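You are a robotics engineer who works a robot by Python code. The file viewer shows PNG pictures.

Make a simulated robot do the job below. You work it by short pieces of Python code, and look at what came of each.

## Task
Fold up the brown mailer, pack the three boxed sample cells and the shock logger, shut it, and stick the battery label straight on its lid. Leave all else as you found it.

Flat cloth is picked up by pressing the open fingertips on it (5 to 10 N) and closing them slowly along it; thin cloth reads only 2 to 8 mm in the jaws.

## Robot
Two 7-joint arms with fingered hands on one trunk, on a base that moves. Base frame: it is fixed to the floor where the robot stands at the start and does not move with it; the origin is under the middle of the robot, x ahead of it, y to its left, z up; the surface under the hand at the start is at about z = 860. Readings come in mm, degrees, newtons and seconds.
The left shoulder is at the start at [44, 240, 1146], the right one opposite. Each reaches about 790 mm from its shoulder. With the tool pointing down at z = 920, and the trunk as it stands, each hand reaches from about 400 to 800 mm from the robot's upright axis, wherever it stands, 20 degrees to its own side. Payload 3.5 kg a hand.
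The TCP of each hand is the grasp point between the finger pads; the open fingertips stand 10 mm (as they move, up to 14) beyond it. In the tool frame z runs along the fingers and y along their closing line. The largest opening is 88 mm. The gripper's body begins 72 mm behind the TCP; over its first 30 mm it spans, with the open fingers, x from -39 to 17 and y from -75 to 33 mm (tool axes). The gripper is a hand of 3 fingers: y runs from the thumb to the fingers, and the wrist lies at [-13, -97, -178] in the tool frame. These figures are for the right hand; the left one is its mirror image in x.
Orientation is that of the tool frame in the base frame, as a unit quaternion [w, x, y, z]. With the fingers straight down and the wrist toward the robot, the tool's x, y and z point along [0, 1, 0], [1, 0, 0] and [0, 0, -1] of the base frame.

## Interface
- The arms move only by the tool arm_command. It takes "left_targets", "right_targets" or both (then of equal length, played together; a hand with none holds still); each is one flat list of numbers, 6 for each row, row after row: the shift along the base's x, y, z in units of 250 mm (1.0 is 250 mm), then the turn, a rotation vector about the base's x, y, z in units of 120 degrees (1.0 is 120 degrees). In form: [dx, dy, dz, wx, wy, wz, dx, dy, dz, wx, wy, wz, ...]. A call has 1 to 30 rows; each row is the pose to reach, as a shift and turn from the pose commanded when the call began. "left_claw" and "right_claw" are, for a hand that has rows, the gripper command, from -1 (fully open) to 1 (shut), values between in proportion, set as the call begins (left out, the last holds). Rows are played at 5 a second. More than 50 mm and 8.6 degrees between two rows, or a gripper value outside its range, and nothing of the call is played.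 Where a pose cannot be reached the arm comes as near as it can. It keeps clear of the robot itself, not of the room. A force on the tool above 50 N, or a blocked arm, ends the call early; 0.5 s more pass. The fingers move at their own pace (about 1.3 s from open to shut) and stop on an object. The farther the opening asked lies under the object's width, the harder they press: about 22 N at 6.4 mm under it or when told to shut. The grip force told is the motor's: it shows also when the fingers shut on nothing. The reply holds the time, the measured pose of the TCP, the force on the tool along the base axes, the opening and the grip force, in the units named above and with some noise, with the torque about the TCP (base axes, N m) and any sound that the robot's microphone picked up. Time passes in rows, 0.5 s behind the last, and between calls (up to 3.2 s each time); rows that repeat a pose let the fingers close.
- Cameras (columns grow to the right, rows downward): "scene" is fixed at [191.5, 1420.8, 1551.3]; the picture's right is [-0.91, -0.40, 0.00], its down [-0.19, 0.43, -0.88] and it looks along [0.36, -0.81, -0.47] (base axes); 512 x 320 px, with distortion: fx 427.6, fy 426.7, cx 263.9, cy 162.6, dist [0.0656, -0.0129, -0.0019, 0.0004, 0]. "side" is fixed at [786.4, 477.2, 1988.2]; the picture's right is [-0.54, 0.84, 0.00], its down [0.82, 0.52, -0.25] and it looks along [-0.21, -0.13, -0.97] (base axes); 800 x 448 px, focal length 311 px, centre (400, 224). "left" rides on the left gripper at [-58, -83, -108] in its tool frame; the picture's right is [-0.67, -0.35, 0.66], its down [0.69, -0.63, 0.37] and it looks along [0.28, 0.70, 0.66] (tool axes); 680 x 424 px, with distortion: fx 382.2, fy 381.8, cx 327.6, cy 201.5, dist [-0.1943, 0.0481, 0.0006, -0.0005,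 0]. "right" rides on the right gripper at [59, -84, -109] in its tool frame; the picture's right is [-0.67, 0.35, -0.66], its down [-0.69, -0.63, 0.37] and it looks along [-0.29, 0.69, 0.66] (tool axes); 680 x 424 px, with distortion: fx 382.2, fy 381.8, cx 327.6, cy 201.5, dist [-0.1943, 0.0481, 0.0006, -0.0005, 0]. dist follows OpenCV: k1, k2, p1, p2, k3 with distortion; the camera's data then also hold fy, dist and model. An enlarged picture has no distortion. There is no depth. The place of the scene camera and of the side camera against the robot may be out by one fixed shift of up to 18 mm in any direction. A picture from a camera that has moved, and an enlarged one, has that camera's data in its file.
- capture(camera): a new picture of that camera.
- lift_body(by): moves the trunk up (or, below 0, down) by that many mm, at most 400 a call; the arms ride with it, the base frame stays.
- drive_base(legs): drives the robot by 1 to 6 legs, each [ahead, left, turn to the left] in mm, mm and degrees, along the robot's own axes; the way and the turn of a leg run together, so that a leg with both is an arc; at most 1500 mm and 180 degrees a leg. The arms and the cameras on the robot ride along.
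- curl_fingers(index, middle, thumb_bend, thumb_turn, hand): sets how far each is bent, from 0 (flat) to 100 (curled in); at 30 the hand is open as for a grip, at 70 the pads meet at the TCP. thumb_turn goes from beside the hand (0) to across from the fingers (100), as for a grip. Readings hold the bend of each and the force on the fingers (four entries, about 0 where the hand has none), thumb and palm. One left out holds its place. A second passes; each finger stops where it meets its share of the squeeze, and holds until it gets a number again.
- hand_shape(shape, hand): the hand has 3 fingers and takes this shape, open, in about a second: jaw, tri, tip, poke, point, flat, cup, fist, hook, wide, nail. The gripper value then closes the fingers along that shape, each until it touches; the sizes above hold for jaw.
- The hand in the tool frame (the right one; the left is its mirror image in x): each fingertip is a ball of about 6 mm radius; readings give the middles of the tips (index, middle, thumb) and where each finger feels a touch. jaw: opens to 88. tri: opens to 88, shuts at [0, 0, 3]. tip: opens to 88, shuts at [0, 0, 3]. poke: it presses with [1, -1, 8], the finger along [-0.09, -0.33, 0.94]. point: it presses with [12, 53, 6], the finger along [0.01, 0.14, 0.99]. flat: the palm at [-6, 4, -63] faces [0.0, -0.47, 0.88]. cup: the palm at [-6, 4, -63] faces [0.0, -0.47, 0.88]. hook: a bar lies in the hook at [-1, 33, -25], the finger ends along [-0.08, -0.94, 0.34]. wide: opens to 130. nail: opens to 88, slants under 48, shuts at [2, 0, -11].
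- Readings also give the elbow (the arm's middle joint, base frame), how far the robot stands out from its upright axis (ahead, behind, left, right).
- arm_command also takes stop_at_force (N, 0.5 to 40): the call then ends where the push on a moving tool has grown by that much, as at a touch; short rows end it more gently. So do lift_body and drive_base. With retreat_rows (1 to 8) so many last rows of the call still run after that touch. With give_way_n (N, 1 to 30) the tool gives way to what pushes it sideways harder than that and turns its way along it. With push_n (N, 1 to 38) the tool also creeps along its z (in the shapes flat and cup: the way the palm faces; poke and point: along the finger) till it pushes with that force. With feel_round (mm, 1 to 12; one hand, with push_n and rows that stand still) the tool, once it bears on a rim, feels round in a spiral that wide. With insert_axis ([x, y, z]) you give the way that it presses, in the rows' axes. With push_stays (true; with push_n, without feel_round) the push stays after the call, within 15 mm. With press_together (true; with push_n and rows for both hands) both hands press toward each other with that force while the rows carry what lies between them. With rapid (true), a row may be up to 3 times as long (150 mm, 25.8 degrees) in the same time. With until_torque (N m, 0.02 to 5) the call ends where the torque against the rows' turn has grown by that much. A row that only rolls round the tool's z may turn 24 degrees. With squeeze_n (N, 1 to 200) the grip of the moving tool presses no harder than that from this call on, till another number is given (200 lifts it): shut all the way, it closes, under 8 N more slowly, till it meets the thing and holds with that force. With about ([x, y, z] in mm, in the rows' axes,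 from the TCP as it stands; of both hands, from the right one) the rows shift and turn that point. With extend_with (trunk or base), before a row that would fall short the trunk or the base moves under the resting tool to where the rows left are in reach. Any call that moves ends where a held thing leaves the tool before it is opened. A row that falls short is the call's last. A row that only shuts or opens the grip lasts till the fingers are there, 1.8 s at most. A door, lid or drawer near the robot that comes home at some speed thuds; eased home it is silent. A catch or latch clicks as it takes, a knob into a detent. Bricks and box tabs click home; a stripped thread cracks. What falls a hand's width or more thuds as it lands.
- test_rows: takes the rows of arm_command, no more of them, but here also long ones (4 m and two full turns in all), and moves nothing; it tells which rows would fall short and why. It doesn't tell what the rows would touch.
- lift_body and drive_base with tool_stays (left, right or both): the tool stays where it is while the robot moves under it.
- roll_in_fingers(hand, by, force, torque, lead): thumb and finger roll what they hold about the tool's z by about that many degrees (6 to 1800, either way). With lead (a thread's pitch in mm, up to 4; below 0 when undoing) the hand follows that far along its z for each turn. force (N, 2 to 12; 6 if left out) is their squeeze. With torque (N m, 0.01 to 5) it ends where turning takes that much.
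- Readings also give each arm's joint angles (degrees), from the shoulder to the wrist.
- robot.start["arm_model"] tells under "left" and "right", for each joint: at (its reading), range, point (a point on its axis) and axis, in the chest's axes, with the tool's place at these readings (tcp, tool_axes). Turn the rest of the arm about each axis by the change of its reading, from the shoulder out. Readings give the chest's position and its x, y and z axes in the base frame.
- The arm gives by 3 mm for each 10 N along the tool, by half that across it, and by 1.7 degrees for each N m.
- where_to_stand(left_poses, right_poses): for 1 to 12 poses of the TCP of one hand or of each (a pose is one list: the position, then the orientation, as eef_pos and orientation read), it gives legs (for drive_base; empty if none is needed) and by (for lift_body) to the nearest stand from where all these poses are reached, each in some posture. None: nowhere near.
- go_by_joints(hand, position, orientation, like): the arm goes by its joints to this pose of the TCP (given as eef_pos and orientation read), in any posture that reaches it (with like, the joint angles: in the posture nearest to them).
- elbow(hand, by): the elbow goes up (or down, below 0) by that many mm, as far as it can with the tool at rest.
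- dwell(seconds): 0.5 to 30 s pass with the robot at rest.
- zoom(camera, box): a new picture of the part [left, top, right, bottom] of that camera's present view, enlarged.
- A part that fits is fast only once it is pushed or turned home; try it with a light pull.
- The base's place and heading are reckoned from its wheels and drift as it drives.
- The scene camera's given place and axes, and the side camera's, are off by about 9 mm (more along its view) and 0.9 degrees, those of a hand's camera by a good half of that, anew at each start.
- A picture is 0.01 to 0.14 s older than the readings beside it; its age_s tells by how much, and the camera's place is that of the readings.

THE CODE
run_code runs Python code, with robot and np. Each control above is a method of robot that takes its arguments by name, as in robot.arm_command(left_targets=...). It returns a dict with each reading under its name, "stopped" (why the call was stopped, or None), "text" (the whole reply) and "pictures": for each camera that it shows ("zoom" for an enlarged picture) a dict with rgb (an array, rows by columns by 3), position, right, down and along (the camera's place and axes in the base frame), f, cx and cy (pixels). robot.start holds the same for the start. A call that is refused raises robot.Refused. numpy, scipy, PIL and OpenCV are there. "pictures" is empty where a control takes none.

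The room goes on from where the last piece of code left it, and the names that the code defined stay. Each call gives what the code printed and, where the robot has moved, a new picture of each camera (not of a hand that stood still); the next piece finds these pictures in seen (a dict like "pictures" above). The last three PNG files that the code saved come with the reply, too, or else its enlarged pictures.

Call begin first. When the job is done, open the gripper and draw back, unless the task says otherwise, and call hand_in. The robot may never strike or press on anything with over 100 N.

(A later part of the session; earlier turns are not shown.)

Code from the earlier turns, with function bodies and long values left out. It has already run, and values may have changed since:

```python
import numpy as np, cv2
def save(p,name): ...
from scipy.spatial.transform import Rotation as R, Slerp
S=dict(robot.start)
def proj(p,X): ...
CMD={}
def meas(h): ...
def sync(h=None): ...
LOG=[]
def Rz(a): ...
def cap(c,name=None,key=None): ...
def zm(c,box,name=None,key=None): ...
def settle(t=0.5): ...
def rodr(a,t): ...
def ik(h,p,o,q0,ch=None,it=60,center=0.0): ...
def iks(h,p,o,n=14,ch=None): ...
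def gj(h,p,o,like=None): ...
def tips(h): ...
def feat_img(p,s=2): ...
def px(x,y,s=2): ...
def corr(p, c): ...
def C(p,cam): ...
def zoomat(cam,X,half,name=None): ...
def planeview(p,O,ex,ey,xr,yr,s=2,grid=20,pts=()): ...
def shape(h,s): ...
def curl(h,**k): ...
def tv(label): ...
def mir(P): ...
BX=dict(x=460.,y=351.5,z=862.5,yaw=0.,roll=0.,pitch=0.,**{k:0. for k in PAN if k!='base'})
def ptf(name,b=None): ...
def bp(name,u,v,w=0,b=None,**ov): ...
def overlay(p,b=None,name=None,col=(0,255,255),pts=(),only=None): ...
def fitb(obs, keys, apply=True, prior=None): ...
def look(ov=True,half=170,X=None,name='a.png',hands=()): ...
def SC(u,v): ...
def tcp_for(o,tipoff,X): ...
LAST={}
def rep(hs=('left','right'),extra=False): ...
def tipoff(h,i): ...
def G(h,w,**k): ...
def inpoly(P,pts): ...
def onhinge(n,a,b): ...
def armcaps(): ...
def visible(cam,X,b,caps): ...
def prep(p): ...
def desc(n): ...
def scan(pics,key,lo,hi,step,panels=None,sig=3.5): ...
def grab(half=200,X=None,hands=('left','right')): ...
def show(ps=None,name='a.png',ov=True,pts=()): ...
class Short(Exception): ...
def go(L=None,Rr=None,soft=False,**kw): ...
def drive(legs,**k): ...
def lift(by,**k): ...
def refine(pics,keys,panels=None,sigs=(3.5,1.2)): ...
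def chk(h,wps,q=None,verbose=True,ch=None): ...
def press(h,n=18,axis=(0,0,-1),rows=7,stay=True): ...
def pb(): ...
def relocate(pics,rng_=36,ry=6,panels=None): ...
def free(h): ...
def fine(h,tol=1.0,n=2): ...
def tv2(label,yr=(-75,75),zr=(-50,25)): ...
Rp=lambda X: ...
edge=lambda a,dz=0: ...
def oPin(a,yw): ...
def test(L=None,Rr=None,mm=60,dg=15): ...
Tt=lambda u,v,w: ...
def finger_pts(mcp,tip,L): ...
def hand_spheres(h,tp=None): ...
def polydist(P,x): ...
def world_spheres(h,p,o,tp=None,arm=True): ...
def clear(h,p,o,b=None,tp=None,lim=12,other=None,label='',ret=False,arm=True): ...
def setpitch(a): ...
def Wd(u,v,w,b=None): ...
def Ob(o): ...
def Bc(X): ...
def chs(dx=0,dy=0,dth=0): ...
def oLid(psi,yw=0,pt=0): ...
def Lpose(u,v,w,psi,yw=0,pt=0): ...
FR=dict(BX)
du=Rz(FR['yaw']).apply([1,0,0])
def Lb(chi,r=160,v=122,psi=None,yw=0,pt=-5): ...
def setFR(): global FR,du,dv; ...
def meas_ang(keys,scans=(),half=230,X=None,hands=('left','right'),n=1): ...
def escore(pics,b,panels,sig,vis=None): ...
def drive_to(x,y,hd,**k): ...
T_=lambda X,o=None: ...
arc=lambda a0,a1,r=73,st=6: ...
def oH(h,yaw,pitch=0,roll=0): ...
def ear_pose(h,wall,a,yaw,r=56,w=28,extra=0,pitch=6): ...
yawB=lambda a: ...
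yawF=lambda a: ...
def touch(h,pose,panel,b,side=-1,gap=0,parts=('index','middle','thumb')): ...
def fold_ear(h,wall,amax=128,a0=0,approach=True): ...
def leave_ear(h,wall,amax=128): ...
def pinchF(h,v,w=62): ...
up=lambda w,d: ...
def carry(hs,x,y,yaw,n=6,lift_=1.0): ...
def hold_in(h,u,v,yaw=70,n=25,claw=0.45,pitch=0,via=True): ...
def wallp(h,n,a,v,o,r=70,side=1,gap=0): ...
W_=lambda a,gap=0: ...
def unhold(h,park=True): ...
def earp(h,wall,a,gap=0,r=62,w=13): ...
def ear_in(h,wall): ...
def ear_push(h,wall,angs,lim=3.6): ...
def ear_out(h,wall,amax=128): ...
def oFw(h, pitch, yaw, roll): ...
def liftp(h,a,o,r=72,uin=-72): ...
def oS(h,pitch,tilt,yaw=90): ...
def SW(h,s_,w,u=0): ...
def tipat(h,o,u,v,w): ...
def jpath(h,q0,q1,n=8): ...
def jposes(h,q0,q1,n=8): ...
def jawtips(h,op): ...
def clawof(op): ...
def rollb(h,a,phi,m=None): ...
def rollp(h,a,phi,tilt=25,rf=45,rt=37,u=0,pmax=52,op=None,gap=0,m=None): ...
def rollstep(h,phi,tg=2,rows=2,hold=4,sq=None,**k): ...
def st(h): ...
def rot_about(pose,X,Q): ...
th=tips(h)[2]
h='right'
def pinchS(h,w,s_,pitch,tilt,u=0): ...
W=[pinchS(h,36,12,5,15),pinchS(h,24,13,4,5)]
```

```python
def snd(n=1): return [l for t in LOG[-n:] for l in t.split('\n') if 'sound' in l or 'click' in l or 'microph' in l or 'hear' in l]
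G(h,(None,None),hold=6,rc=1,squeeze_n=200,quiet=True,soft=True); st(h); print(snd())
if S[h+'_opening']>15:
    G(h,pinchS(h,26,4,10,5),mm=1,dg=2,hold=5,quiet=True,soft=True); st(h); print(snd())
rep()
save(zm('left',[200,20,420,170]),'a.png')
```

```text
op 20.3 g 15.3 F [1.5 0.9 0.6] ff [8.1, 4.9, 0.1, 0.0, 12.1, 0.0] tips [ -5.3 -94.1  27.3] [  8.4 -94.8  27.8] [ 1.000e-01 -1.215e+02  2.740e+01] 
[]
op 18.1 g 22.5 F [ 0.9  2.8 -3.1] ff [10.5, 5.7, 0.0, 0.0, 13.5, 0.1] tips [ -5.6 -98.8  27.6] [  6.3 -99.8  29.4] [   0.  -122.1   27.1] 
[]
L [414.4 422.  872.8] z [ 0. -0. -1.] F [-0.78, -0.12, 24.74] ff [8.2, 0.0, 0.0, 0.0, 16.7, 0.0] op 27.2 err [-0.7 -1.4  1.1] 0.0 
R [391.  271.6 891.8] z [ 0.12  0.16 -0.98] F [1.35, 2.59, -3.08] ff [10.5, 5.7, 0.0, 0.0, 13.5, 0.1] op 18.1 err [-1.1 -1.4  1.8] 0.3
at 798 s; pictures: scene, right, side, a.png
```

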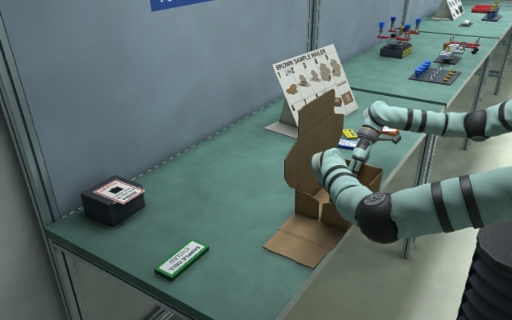

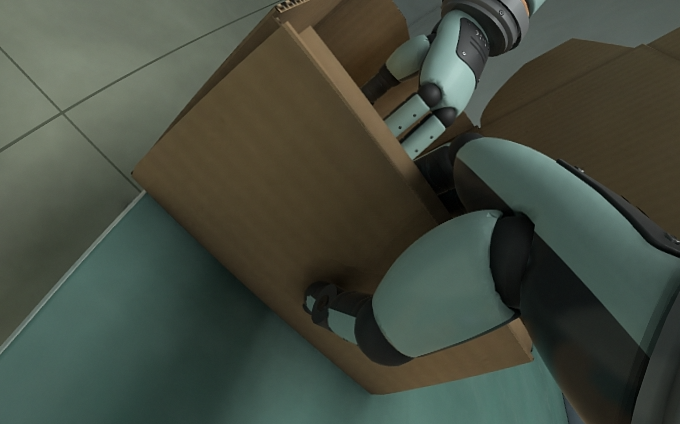

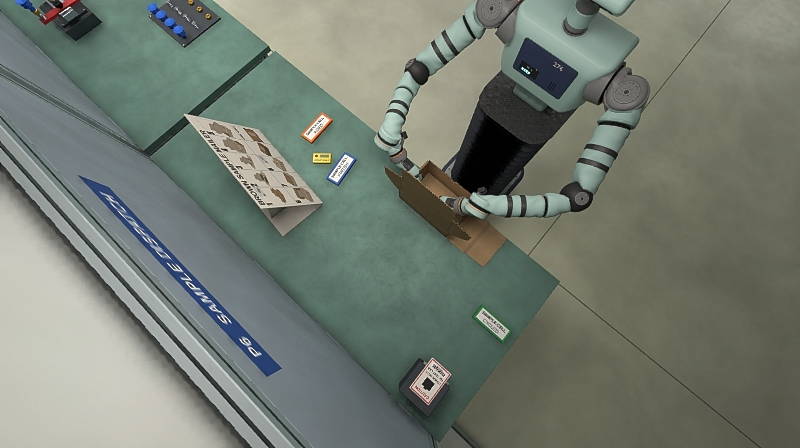

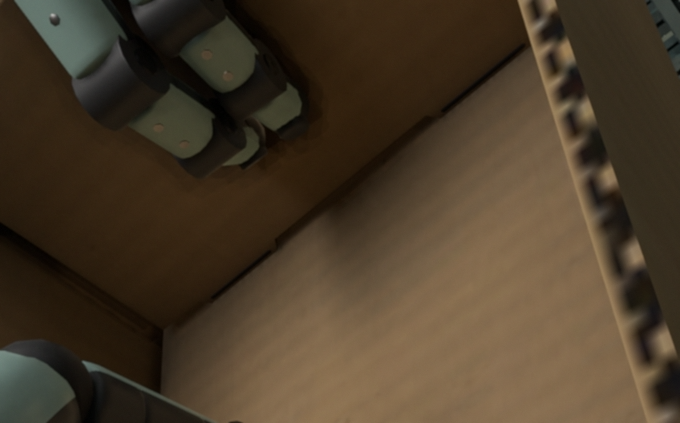

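```python
G(h,pinchS(h,26,2,14,5),mm=1,dg=2,hold=6,quiet=True,soft=True); st(h); print(snd())
rep()
save(zm('left',[200,20,420,170]),'a.png')
print(LOG[-1][:400])
```

```text
op 14.1 g 22.4 F [ 3.7  2.6 -1.9] ff [12.4, 5.5, 0.1, 0.1, 15.9, 0.0] tips [  -6.  -103.2   25.4] [   8.  -102.5   27.5] [   0.5 -121.7   25.3] 
[]
L [414.4 421.7 873.1] z [ 0. -0. -1.] F [-1.03, 0.17, 26.0] ff [9.9, 0.1, 0.1, 0.0, 16.0, 0.1] op 24.7 err [-0.7 -1.7  1.4] 0.2 
R [391.2 270.9 890.1] z [ 0.13  0.22 -0.97] F [4.12, 1.89, -1.86] ff [12.4, 5.5, 0.1, 0.1, 15.9, 0.0] op 14.1 err [-0.6 -0.2  0.1] 0.4 
time: 799.7
left_eef_pos: [414.4, 421.7, 873.1]
left_orientation: [0.002, 0.996, 0.087, 0.0]
left_contact_force: [-1.4, 0.7, 25.4]
left_mean force: [-1.03, 0.17, 26.0]
left_still pressing with: 25
left_torque: [0.13, 0.14, -0.03]
left_opening: 24.7
left_gripper_force: 0.1
left_shape: jaw
left_bend: [59.0, 59.0, 59.0, 100.0]
left_finger forces: [9.9, 0.1, 0.1, 0.0, 16.0, 0.1]
left_fingertips: [[-5.
at 800 s; pictures: scene, right, side, a.png
```

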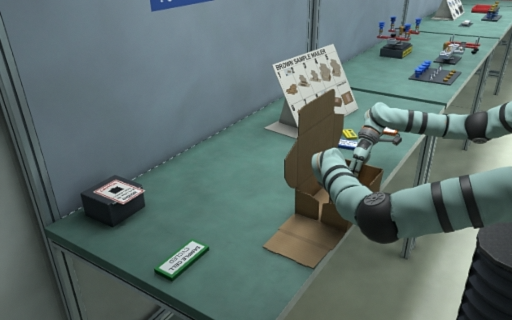

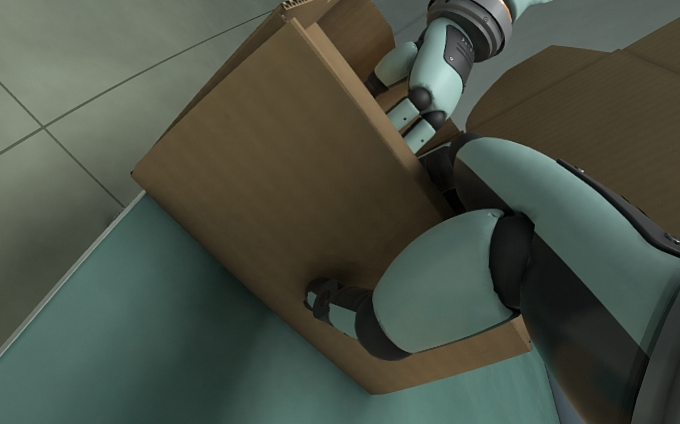

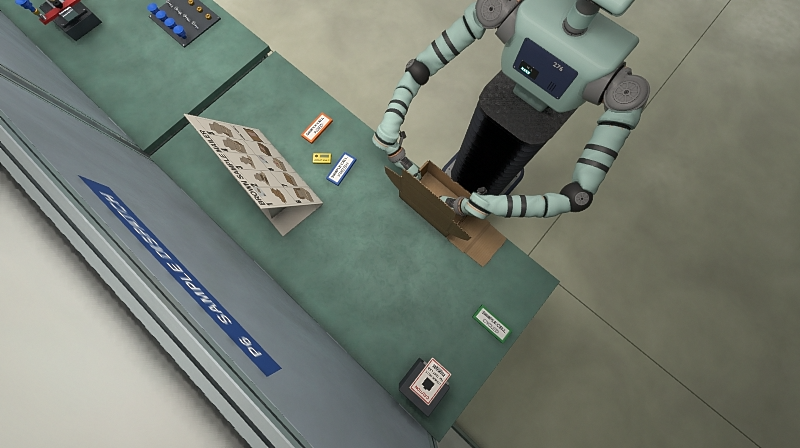

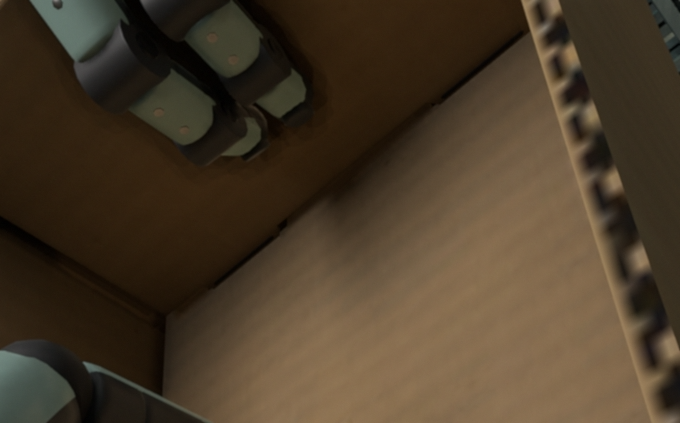

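```python
G(h,pinchS(h,26,0,17,5),mm=1,dg=2,hold=6,quiet=True,soft=True); st(h); print(snd())
print(set(l.split(':')[0] for l in LOG[-1].split('\n'))-set(robot.start.keys()))
save(zm('left',[200,20,420,170]),'a.png')
```

```text
op 13.9 g 21.6 F [ 2.1  8.1 -2.4] ff [19.8, 4.7, 0.1, 0.0, 17.3, 0.0] tips [  -4.8 -104.7   27.3] [   7.3 -105.2   28. ] [   0.3 -121.5   25.3] 
[]
{'right_mean force', "right joints allow a turn about the tool's z of", 'left_touch', 'right_touch', 'left_still pressing with', 'left_mean force'}
at 802 s; pictures: scene, side, a.png
```

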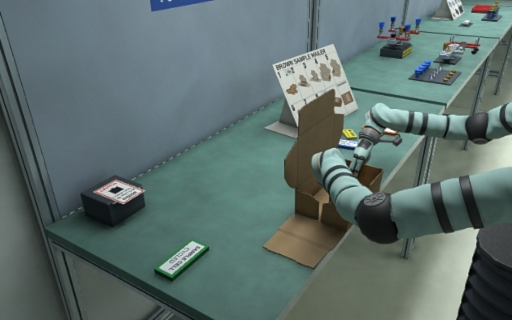

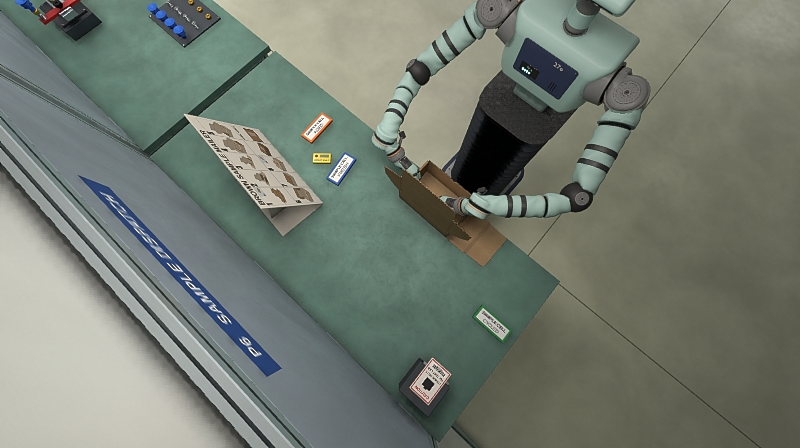

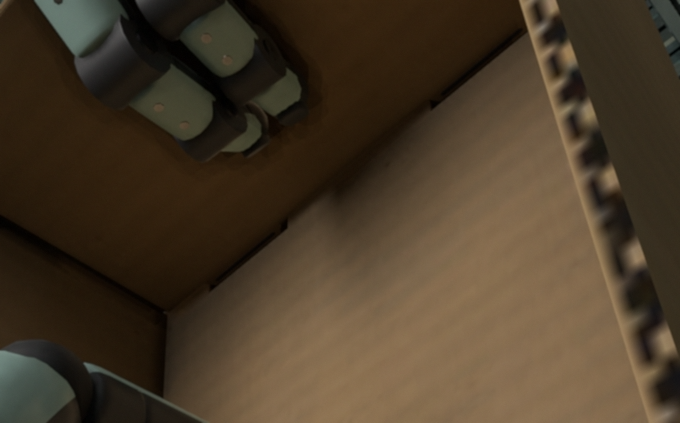

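```python
G(h,pinchS(h,24.5,2,8,5),mm=1,dg=2.5,hold=4,quiet=True,soft=True); st(h); print(snd())
save(zm('left',[200,20,420,170]),'a.png')
G(h,pinchS(h,25,3,5,5),mm=1,hold=5,rc=clawof(22),quiet=True,soft=True); st(h); print(snd())
save(zm('left',[200,20,420,170]),'b.png')
keys=set()
for t in LOG: keys|=set(l.split(':')[0] for l in t.split('\n'))
print(keys-set(robot.start.keys()))
```

```text
op 10.7 g 22.2 F [-0.7  1.4  1.5] ff [10.0, 7.0, 0.1, 0.0, 15.9, 0.0] tips [  -6.3 -105.7   26.1] [   6.2 -105.4   27.8] [  -1.3 -122.2   26.8] 
[]
op 22.4 g 0.1 F [-0.4 -0.2  0.1] ff [0.1, 0.0, 0.0, 0.1, 0.0, 0.0] tips [ -4.9 -99.9  26.1] [   9.3 -101.7   27.7] [  -0.2 -134.3   23.9] 
[]
{'right_mean force', 'left hand out of reach, approached as far as the arm can', 'stopped in row 4 (right hand)', "right joints allow a turn about the tool's z of", 'stopped in row 3 (right hand)', 'stopped in row 13 (left hand)', 'stopped in row 11 (right hand)', 'right_still pressing with', 'left_touch', 'right_touch', 'stopped in row 2 (left hand)', 'right hand out of reach, approached as far as the arm can', 'left_still pressing with', "left joints allow a turn about the tool's z of", 'left_mean force'}
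at 805 s; pictures: scene, right, side, a.png, b.png
```

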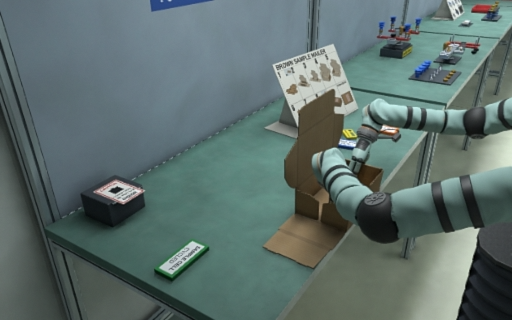

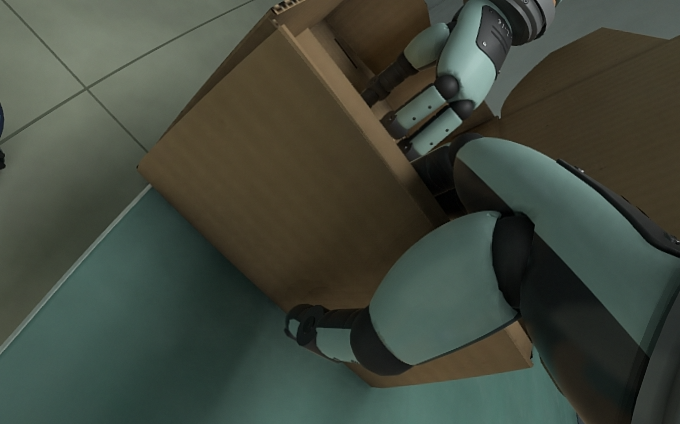

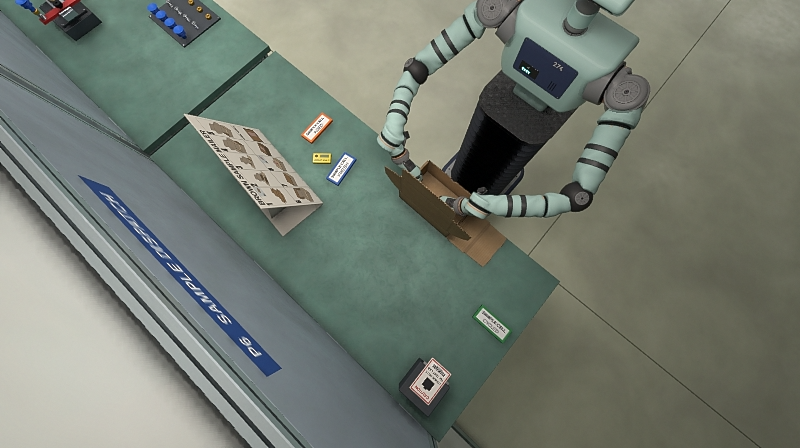

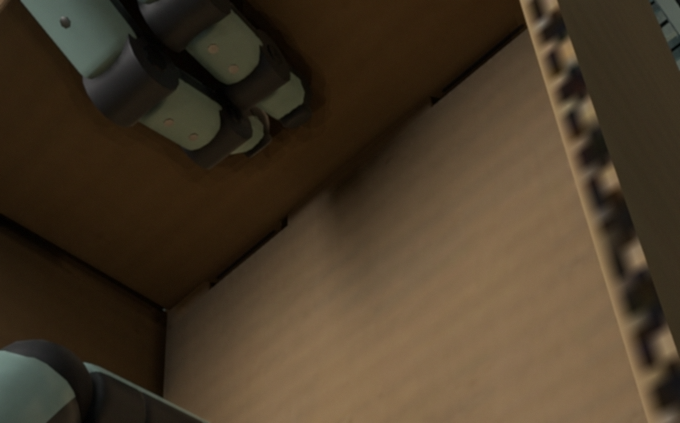

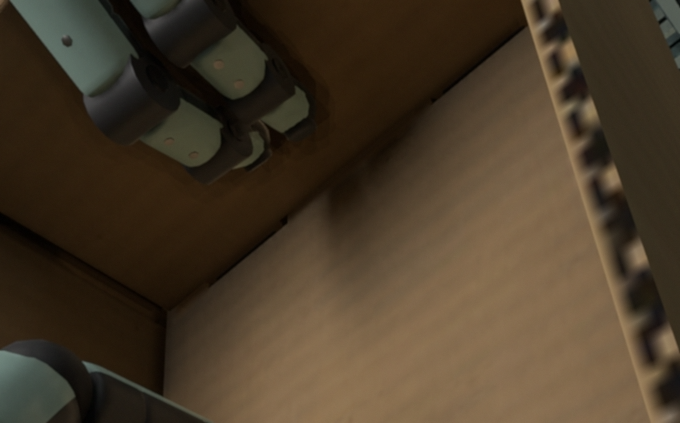

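```python
sync(h)
G(h,pinchS(h,26,3,3,5),hold=2,rc=clawof(44),quiet=True,soft=True)
G(h,[pinchS(h,60,3,3,8),pinchS(h,115,3,3,15)],mm=15,soft=True)
BX.update(SR=90,MR=90,IR=90)
ps=meas_ang(['x','y','yaw','SR','MR','IR','B','F'],half=130,X=Wd(0,-80,50))
show(ps,'a.png'); show(ps,'b.png',ov=False)
```

```text
R [390.7 272.3 978.6] z [ 0.26  0.   -0.97] F [-0.4, -0.4, -0.5] ff [0.0, 0.0, 0.1, 0.0, 0.1, 0.0] op 42.8 err [-1.2  0.3 -0.4] 0.3 
{'x': 412.1, 'y': 385.1, 'z': 862.5, 'yaw': -10.0, 'F': 87.4, 'B': 88.0, 'Lid': 0.3, 'T': 3.3, 'FL': 86.5, 'FR': 87.0, 'BL': 88.8, 'BR': 86.0, 'DL': 2.1, 'DR': 0.5, 'SL': 1.5, 'SR': 90.0, 'MR': 71.6, 'IR': 81.4}
at 808 s; pictures: scene, right, side, a.png, b.png
```

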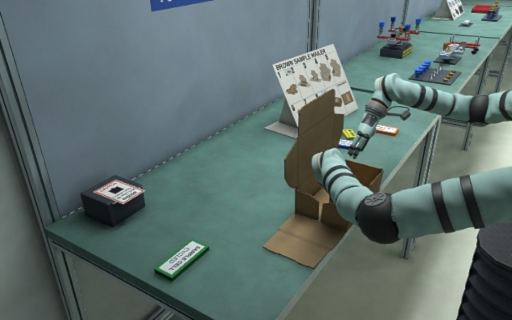

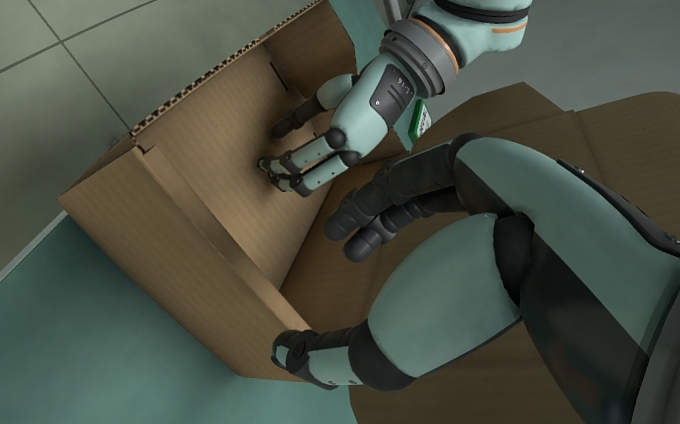

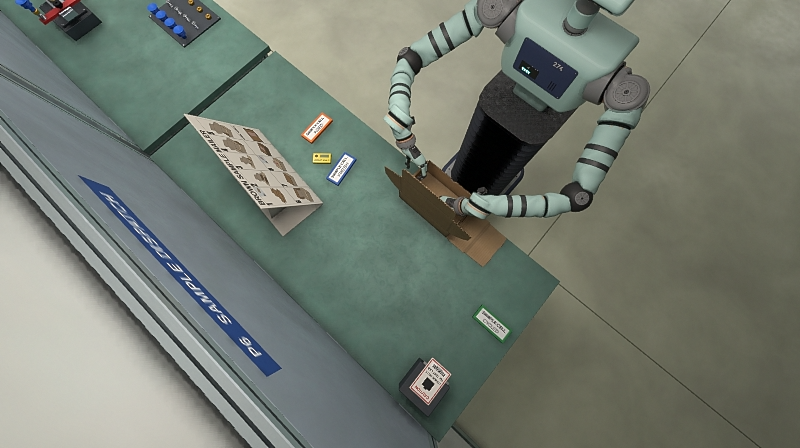

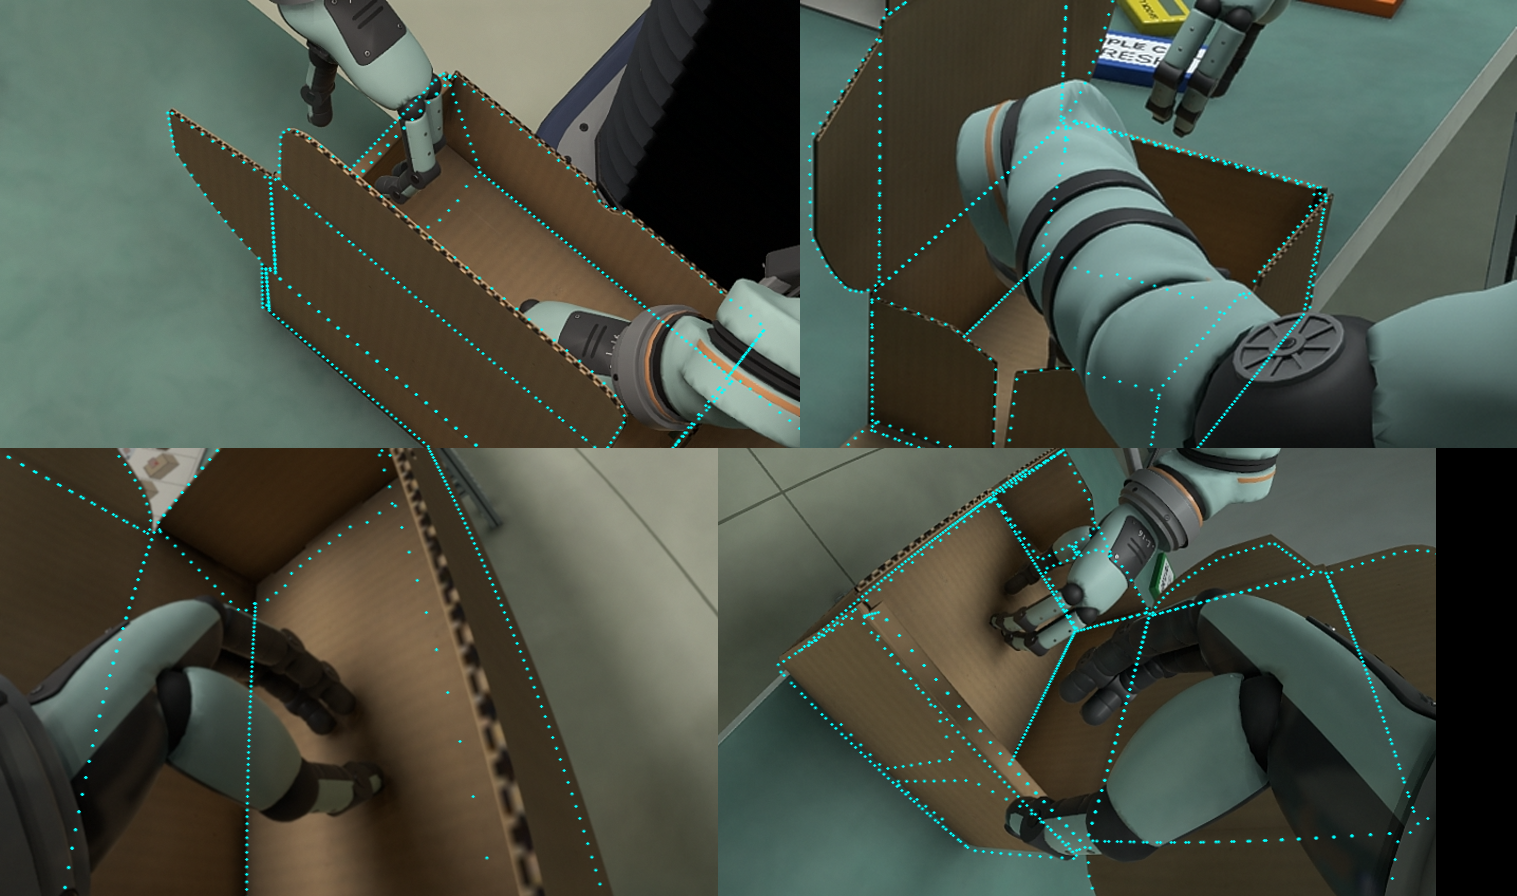

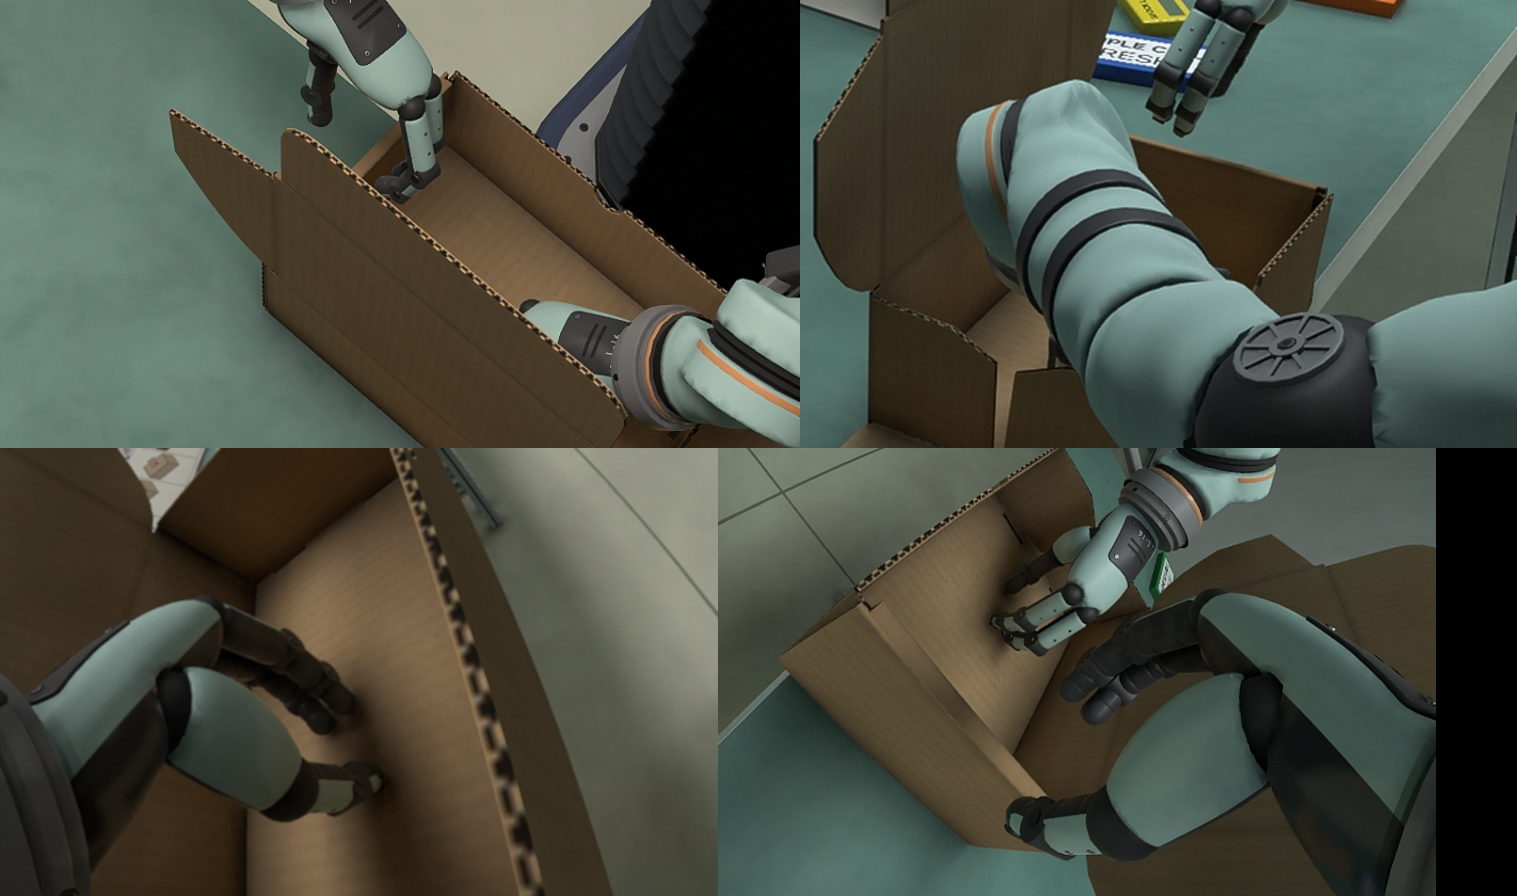

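```python
BX.update(SR=90,MR=90,IR=90,FR=90,BR=90,F=86); setFR()
G('right',(Wd(-40,-170,150),oH('right',60,5)),quiet=True,rc=0.45)
sync('left')
G('left',(CMD['left'][0]-du*8,None),mm=1.5,hold=2,push_n=14,insert_axis=[0,0,-1.],soft=True)
unhold('left',park=False)
G('left',(Wd(-70,220,170),oH('left',45,15)))
BX['x']-=8*du[0]; BX['y']-=8*du[1]
ps=meas_ang(['x','y','yaw','F','B','Lid'],half=230,X=Wd(0,40,30)); setFR()
show(ps,'a.png')
```

```text
L [408.4 425.  873.7] z [ 0.01  0.   -1.  ] F [4.37, -0.71, 14.14] ff [2.5, 0.0, 0.0, 0.0, 12.3, 0.0] op 23.2 err [0. 0. 0.] 0.0 
L [ 381.9  612.5 1034.8] z [ 0.15 -0.21 -0.97] F [0.1, 0.6, -0.2] ff [0.1, 0.0, 0.0, 0.1, 0.1, 0.0] op 23.5 err [ 0.5 -1.4  0.8] 0.1 
{'x': 411.3, 'y': 386.1, 'z': 862.5, 'yaw': -10.2, 'F': 87.0, 'B': 88.4, 'Lid': -0.1, 'T': 3.3, 'FL': 86.5, 'FR': 90.0, 'BL': 88.8, 'BR': 90.0, 'DL': 2.1, 'DR': 0.5, 'SL': 1.5, 'SR': 90.0, 'MR': 90.0, 'IR': 90.0}
at 816 s; pictures: scene, right, left, side, a.png
```

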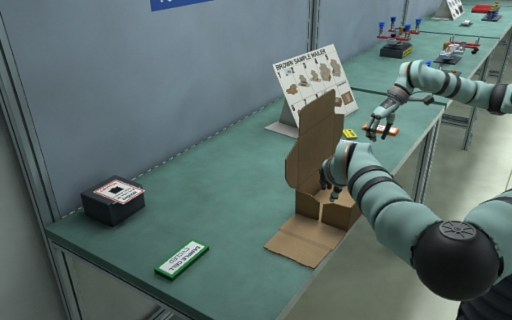

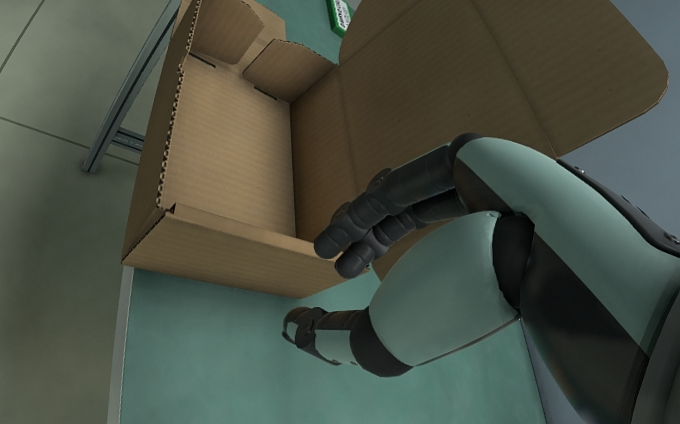

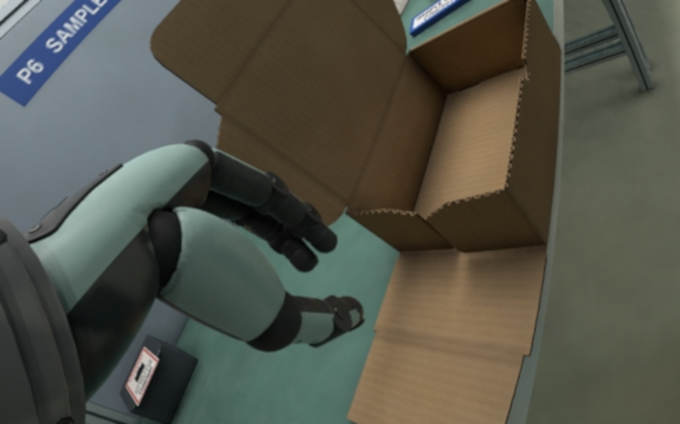

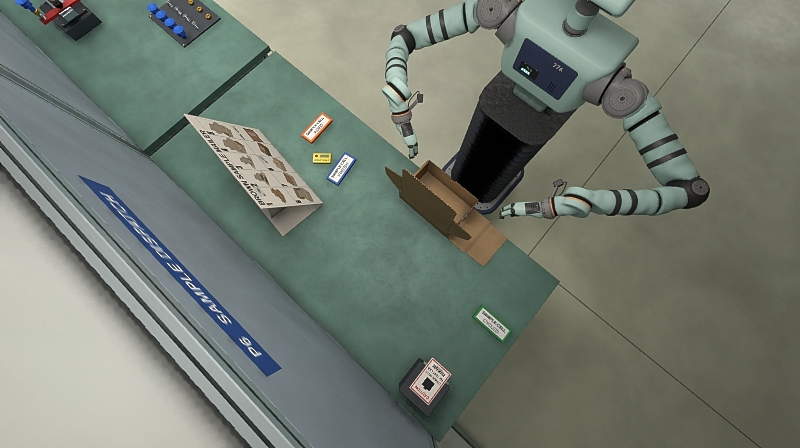

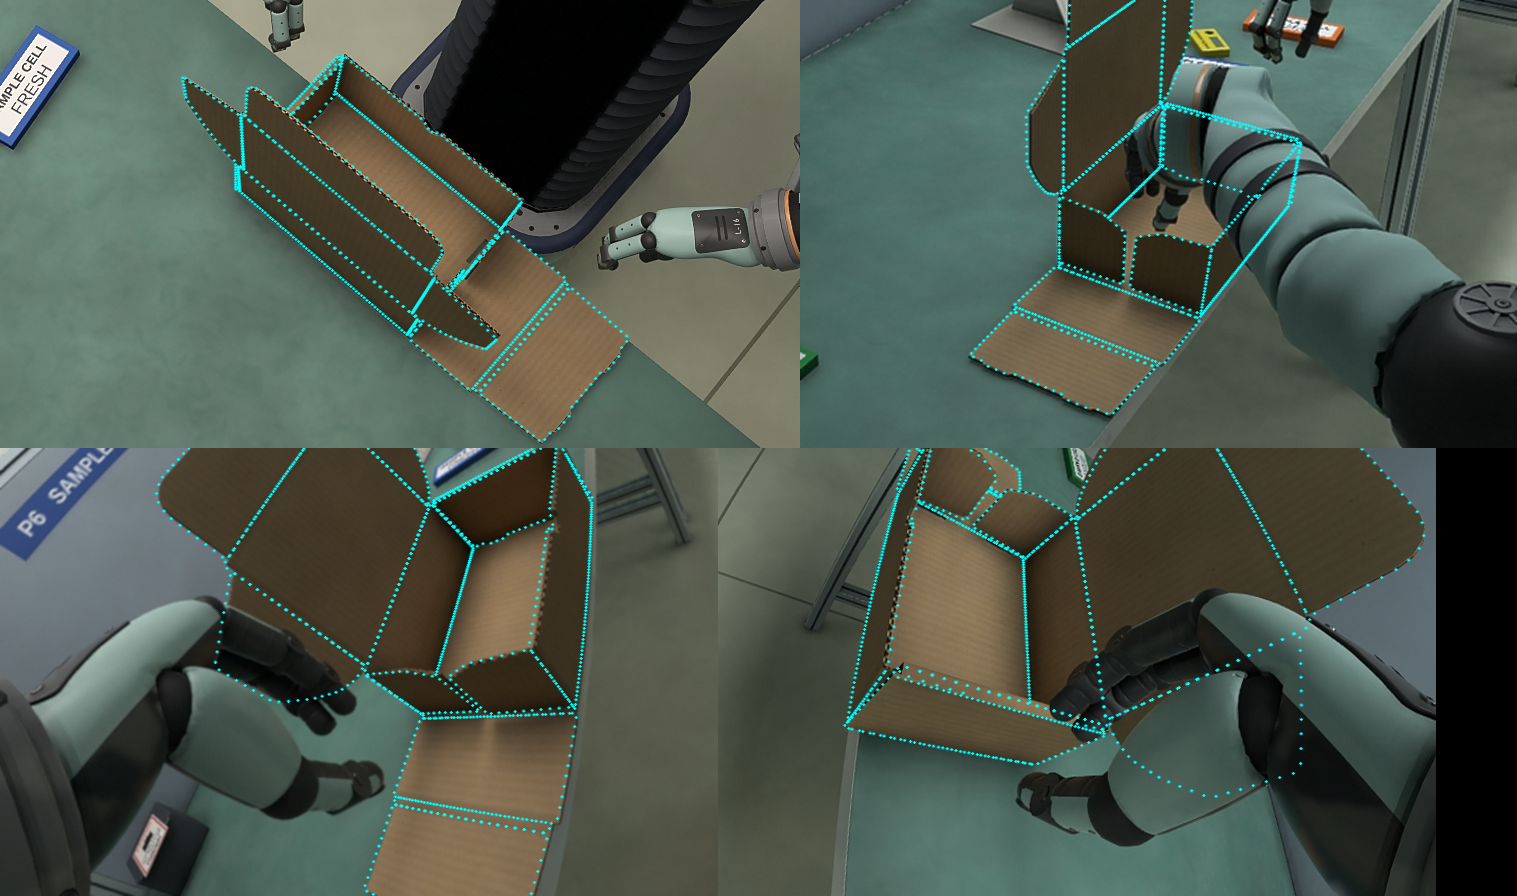

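```python
hold_in('right',-8,-40,yaw=70,n=25)
h='left'; shape(h,'point'); settle(0.6); sync(h)
oL=oFw('left',5,15,15)
w=[tipat(h,oFw(h,30,25,30),-140,240,130),tipat(h,oL,-130,230,90),tipat(h,oL,-120,200,10),tipat(h,oL,-92,190,-13)]
print(chk(h,w+[liftp(h,a,oL) for a in (0,40,85)]))
if test(L=w+[liftp(h,a,oL) for a in (0,40,85)]):
    G(h,w[:3],mm=25,hold=1); sync(h); G(h,w[3:],mm=12,hold=2); fine(h); print(S[h+'_joint angles'])
    print(Bc(tips(h)[0]))
    p=C(cap(h),h); u,v=proj(p,tips(h)[0])[0]
    pz=C(zm(h,[u-160,v-100,u+160,v+100]),h); pz['cam']=h
    ed=[Wd(-66,t,-3) for t in np.arange(100,260,10)]
    show([pz],'a.png',pts=ed+[tips(h)[0]])
    zoomat('scene',Wd(-78,190,0),60,'b.png')
```

```text
hold right clear
chk right ok (45, 0, [50.0, 48.0, -32.0, 99.0, 104.0, -85.0, 5.0]) end [ 51.  28. -45.  77.  89. -72. -10.] elbow [ 109.  115. 1050.]
R [396.1 348.7 872.6] z [-0.   -0.01 -1.  ] F [-0.05, -2.01, 21.93] ff [3.8, 0.1, 0.1, 0.0, 20.0, 0.0] op 24.9 err [0. 0. 0.] 0.0 
chk left ok (18, 0, [17.0, 84.0, -32.0, 126.0, 59.0, -11.0, 10.0]) end [  6.  25. -35.  81.  12.  60. -39.] elbow [ 15. 823. 937.]
True
13 rows: every row is in reach
L [335.4 625.9 824.8] z [ 0.9  -0.42 -0.08] F [0.1, -0.1, -0.7] ff [0.0, 0.0, 0.1, 0.1, 0.0, 0.0] op 0.0 err [-0.5 -2.5 -1.2] 0.3 
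L [361.7 615.1 806.3] z [ 0.9  -0.43 -0.09] F [0.02, 0.05, 0.01] ff [0.0, 0.0, 0.1, 0.0, 0.1, 0.0] op 0.0 err [-0.   1.5  3.3] 0.1 
L [362.3 614.1 802.3] z [ 0.9  -0.42 -0.09] F [0.23, -0.07, 0.21] ff [0.0, 0.0, 0.1, 0.0, 0.0, 0.1] op 0.0 err [ 0.6  0.5 -0.7] 0.1 
[8.2, 22.8, -33.0, 55.7, -4.0, 84.6, -35.2]
[-91.5 190.6 -13.7]
at 832 s; pictures: scene, right, left, side, a.png, b.png
```

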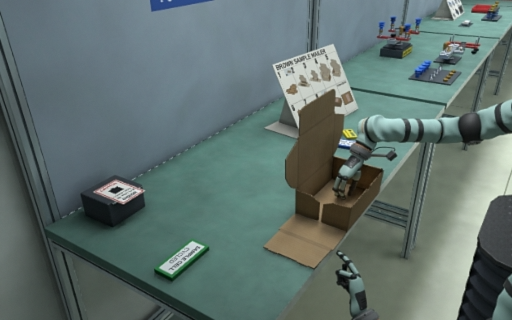

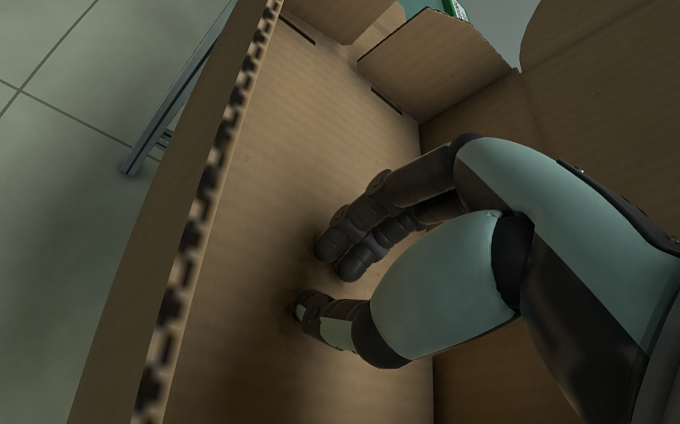

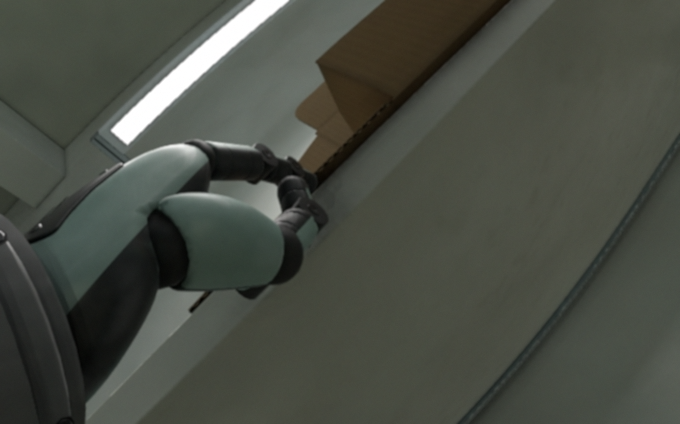

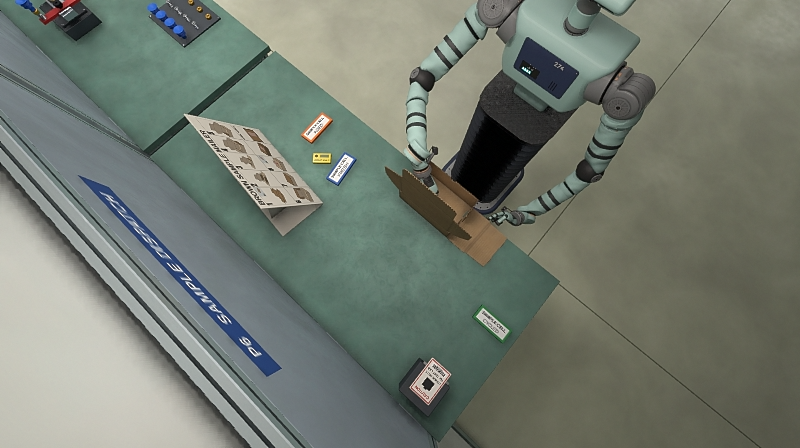

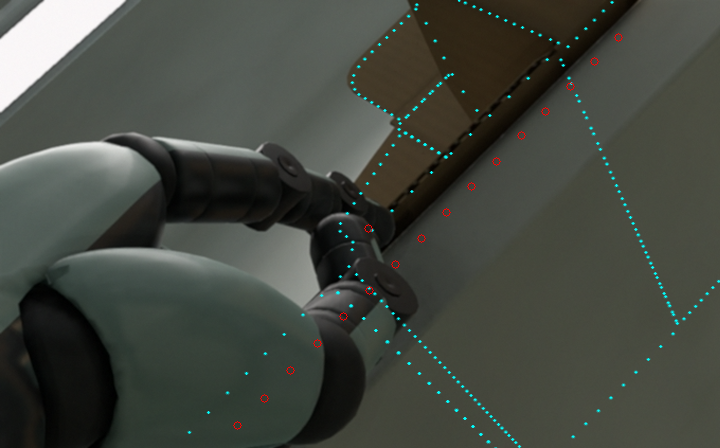

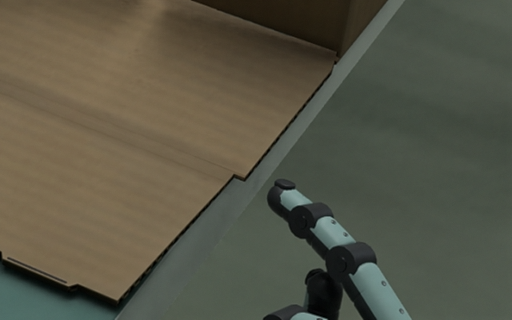

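```python
sync('left'); G('left',tipat('left',oL,-105,190,-13),mm=8,quiet=True)
press('right',8,rows=6,stay=False); sync('right'); t0=Bc(tips('right'))
G('right',(CMD['right'][0]-du*13,None),mm=1.5,hold=2,push_n=8,insert_axis=[0,0,-1.],soft=True)
print(Bc(tips('right'))-t0)
press('right',25,rows=9)
BX['x']-=6*du[0]; BX['y']-=6*du[1]
ps=meas_ang(['x','y','yaw'],half=200,X=Wd(0,40,30)); setFR()
show(ps,'a.png')
```

```text
R [395.8 347.7 873.1] z [ 0.01  0.   -1.  ] F [0.25, 2.04, 11.2] ff [6.7, 0.0, 0.0, 0.0, 2.0, 0.0] op 22.3 err [0. 0. 0.] 0.0 
R [383.1 348.8 871.5] z [ 0.  0. -1.] F [2.28, -0.29, 7.94] ff [7.7, 0.2, 0.1, 0.0, 2.2, 0.0] op 23.6 err [0. 0. 0.] 0.0 
[[-11.7  -2.6  -1.3]
 [-12.7  -1.2  -1.6]
 [-12.6  -3.   -1. ]]
R [383.1 349.2 871.1] z [ 0.  0. -1.] F [2.21, -2.09, 23.3] ff [7.8, 0.3, 0.0, 0.0, 15.7, 0.1] op 25.1 err [0. 0. 0.] 0.0 
{'x': 404.3, 'y': 386.3, 'z': 862.5, 'yaw': -10.8, 'F': 87.0, 'B': 88.4, 'Lid': -0.1, 'T': 3.3, 'FL': 86.5, 'FR': 90.0, 'BL': 88.8, 'BR': 90.0, 'DL': 2.1, 'DR': 0.5, 'SL': 1.5, 'SR': 90.0, 'MR': 90.0, 'IR': 90.0}
at 840 s; pictures: scene, right, left, side, a.png
```

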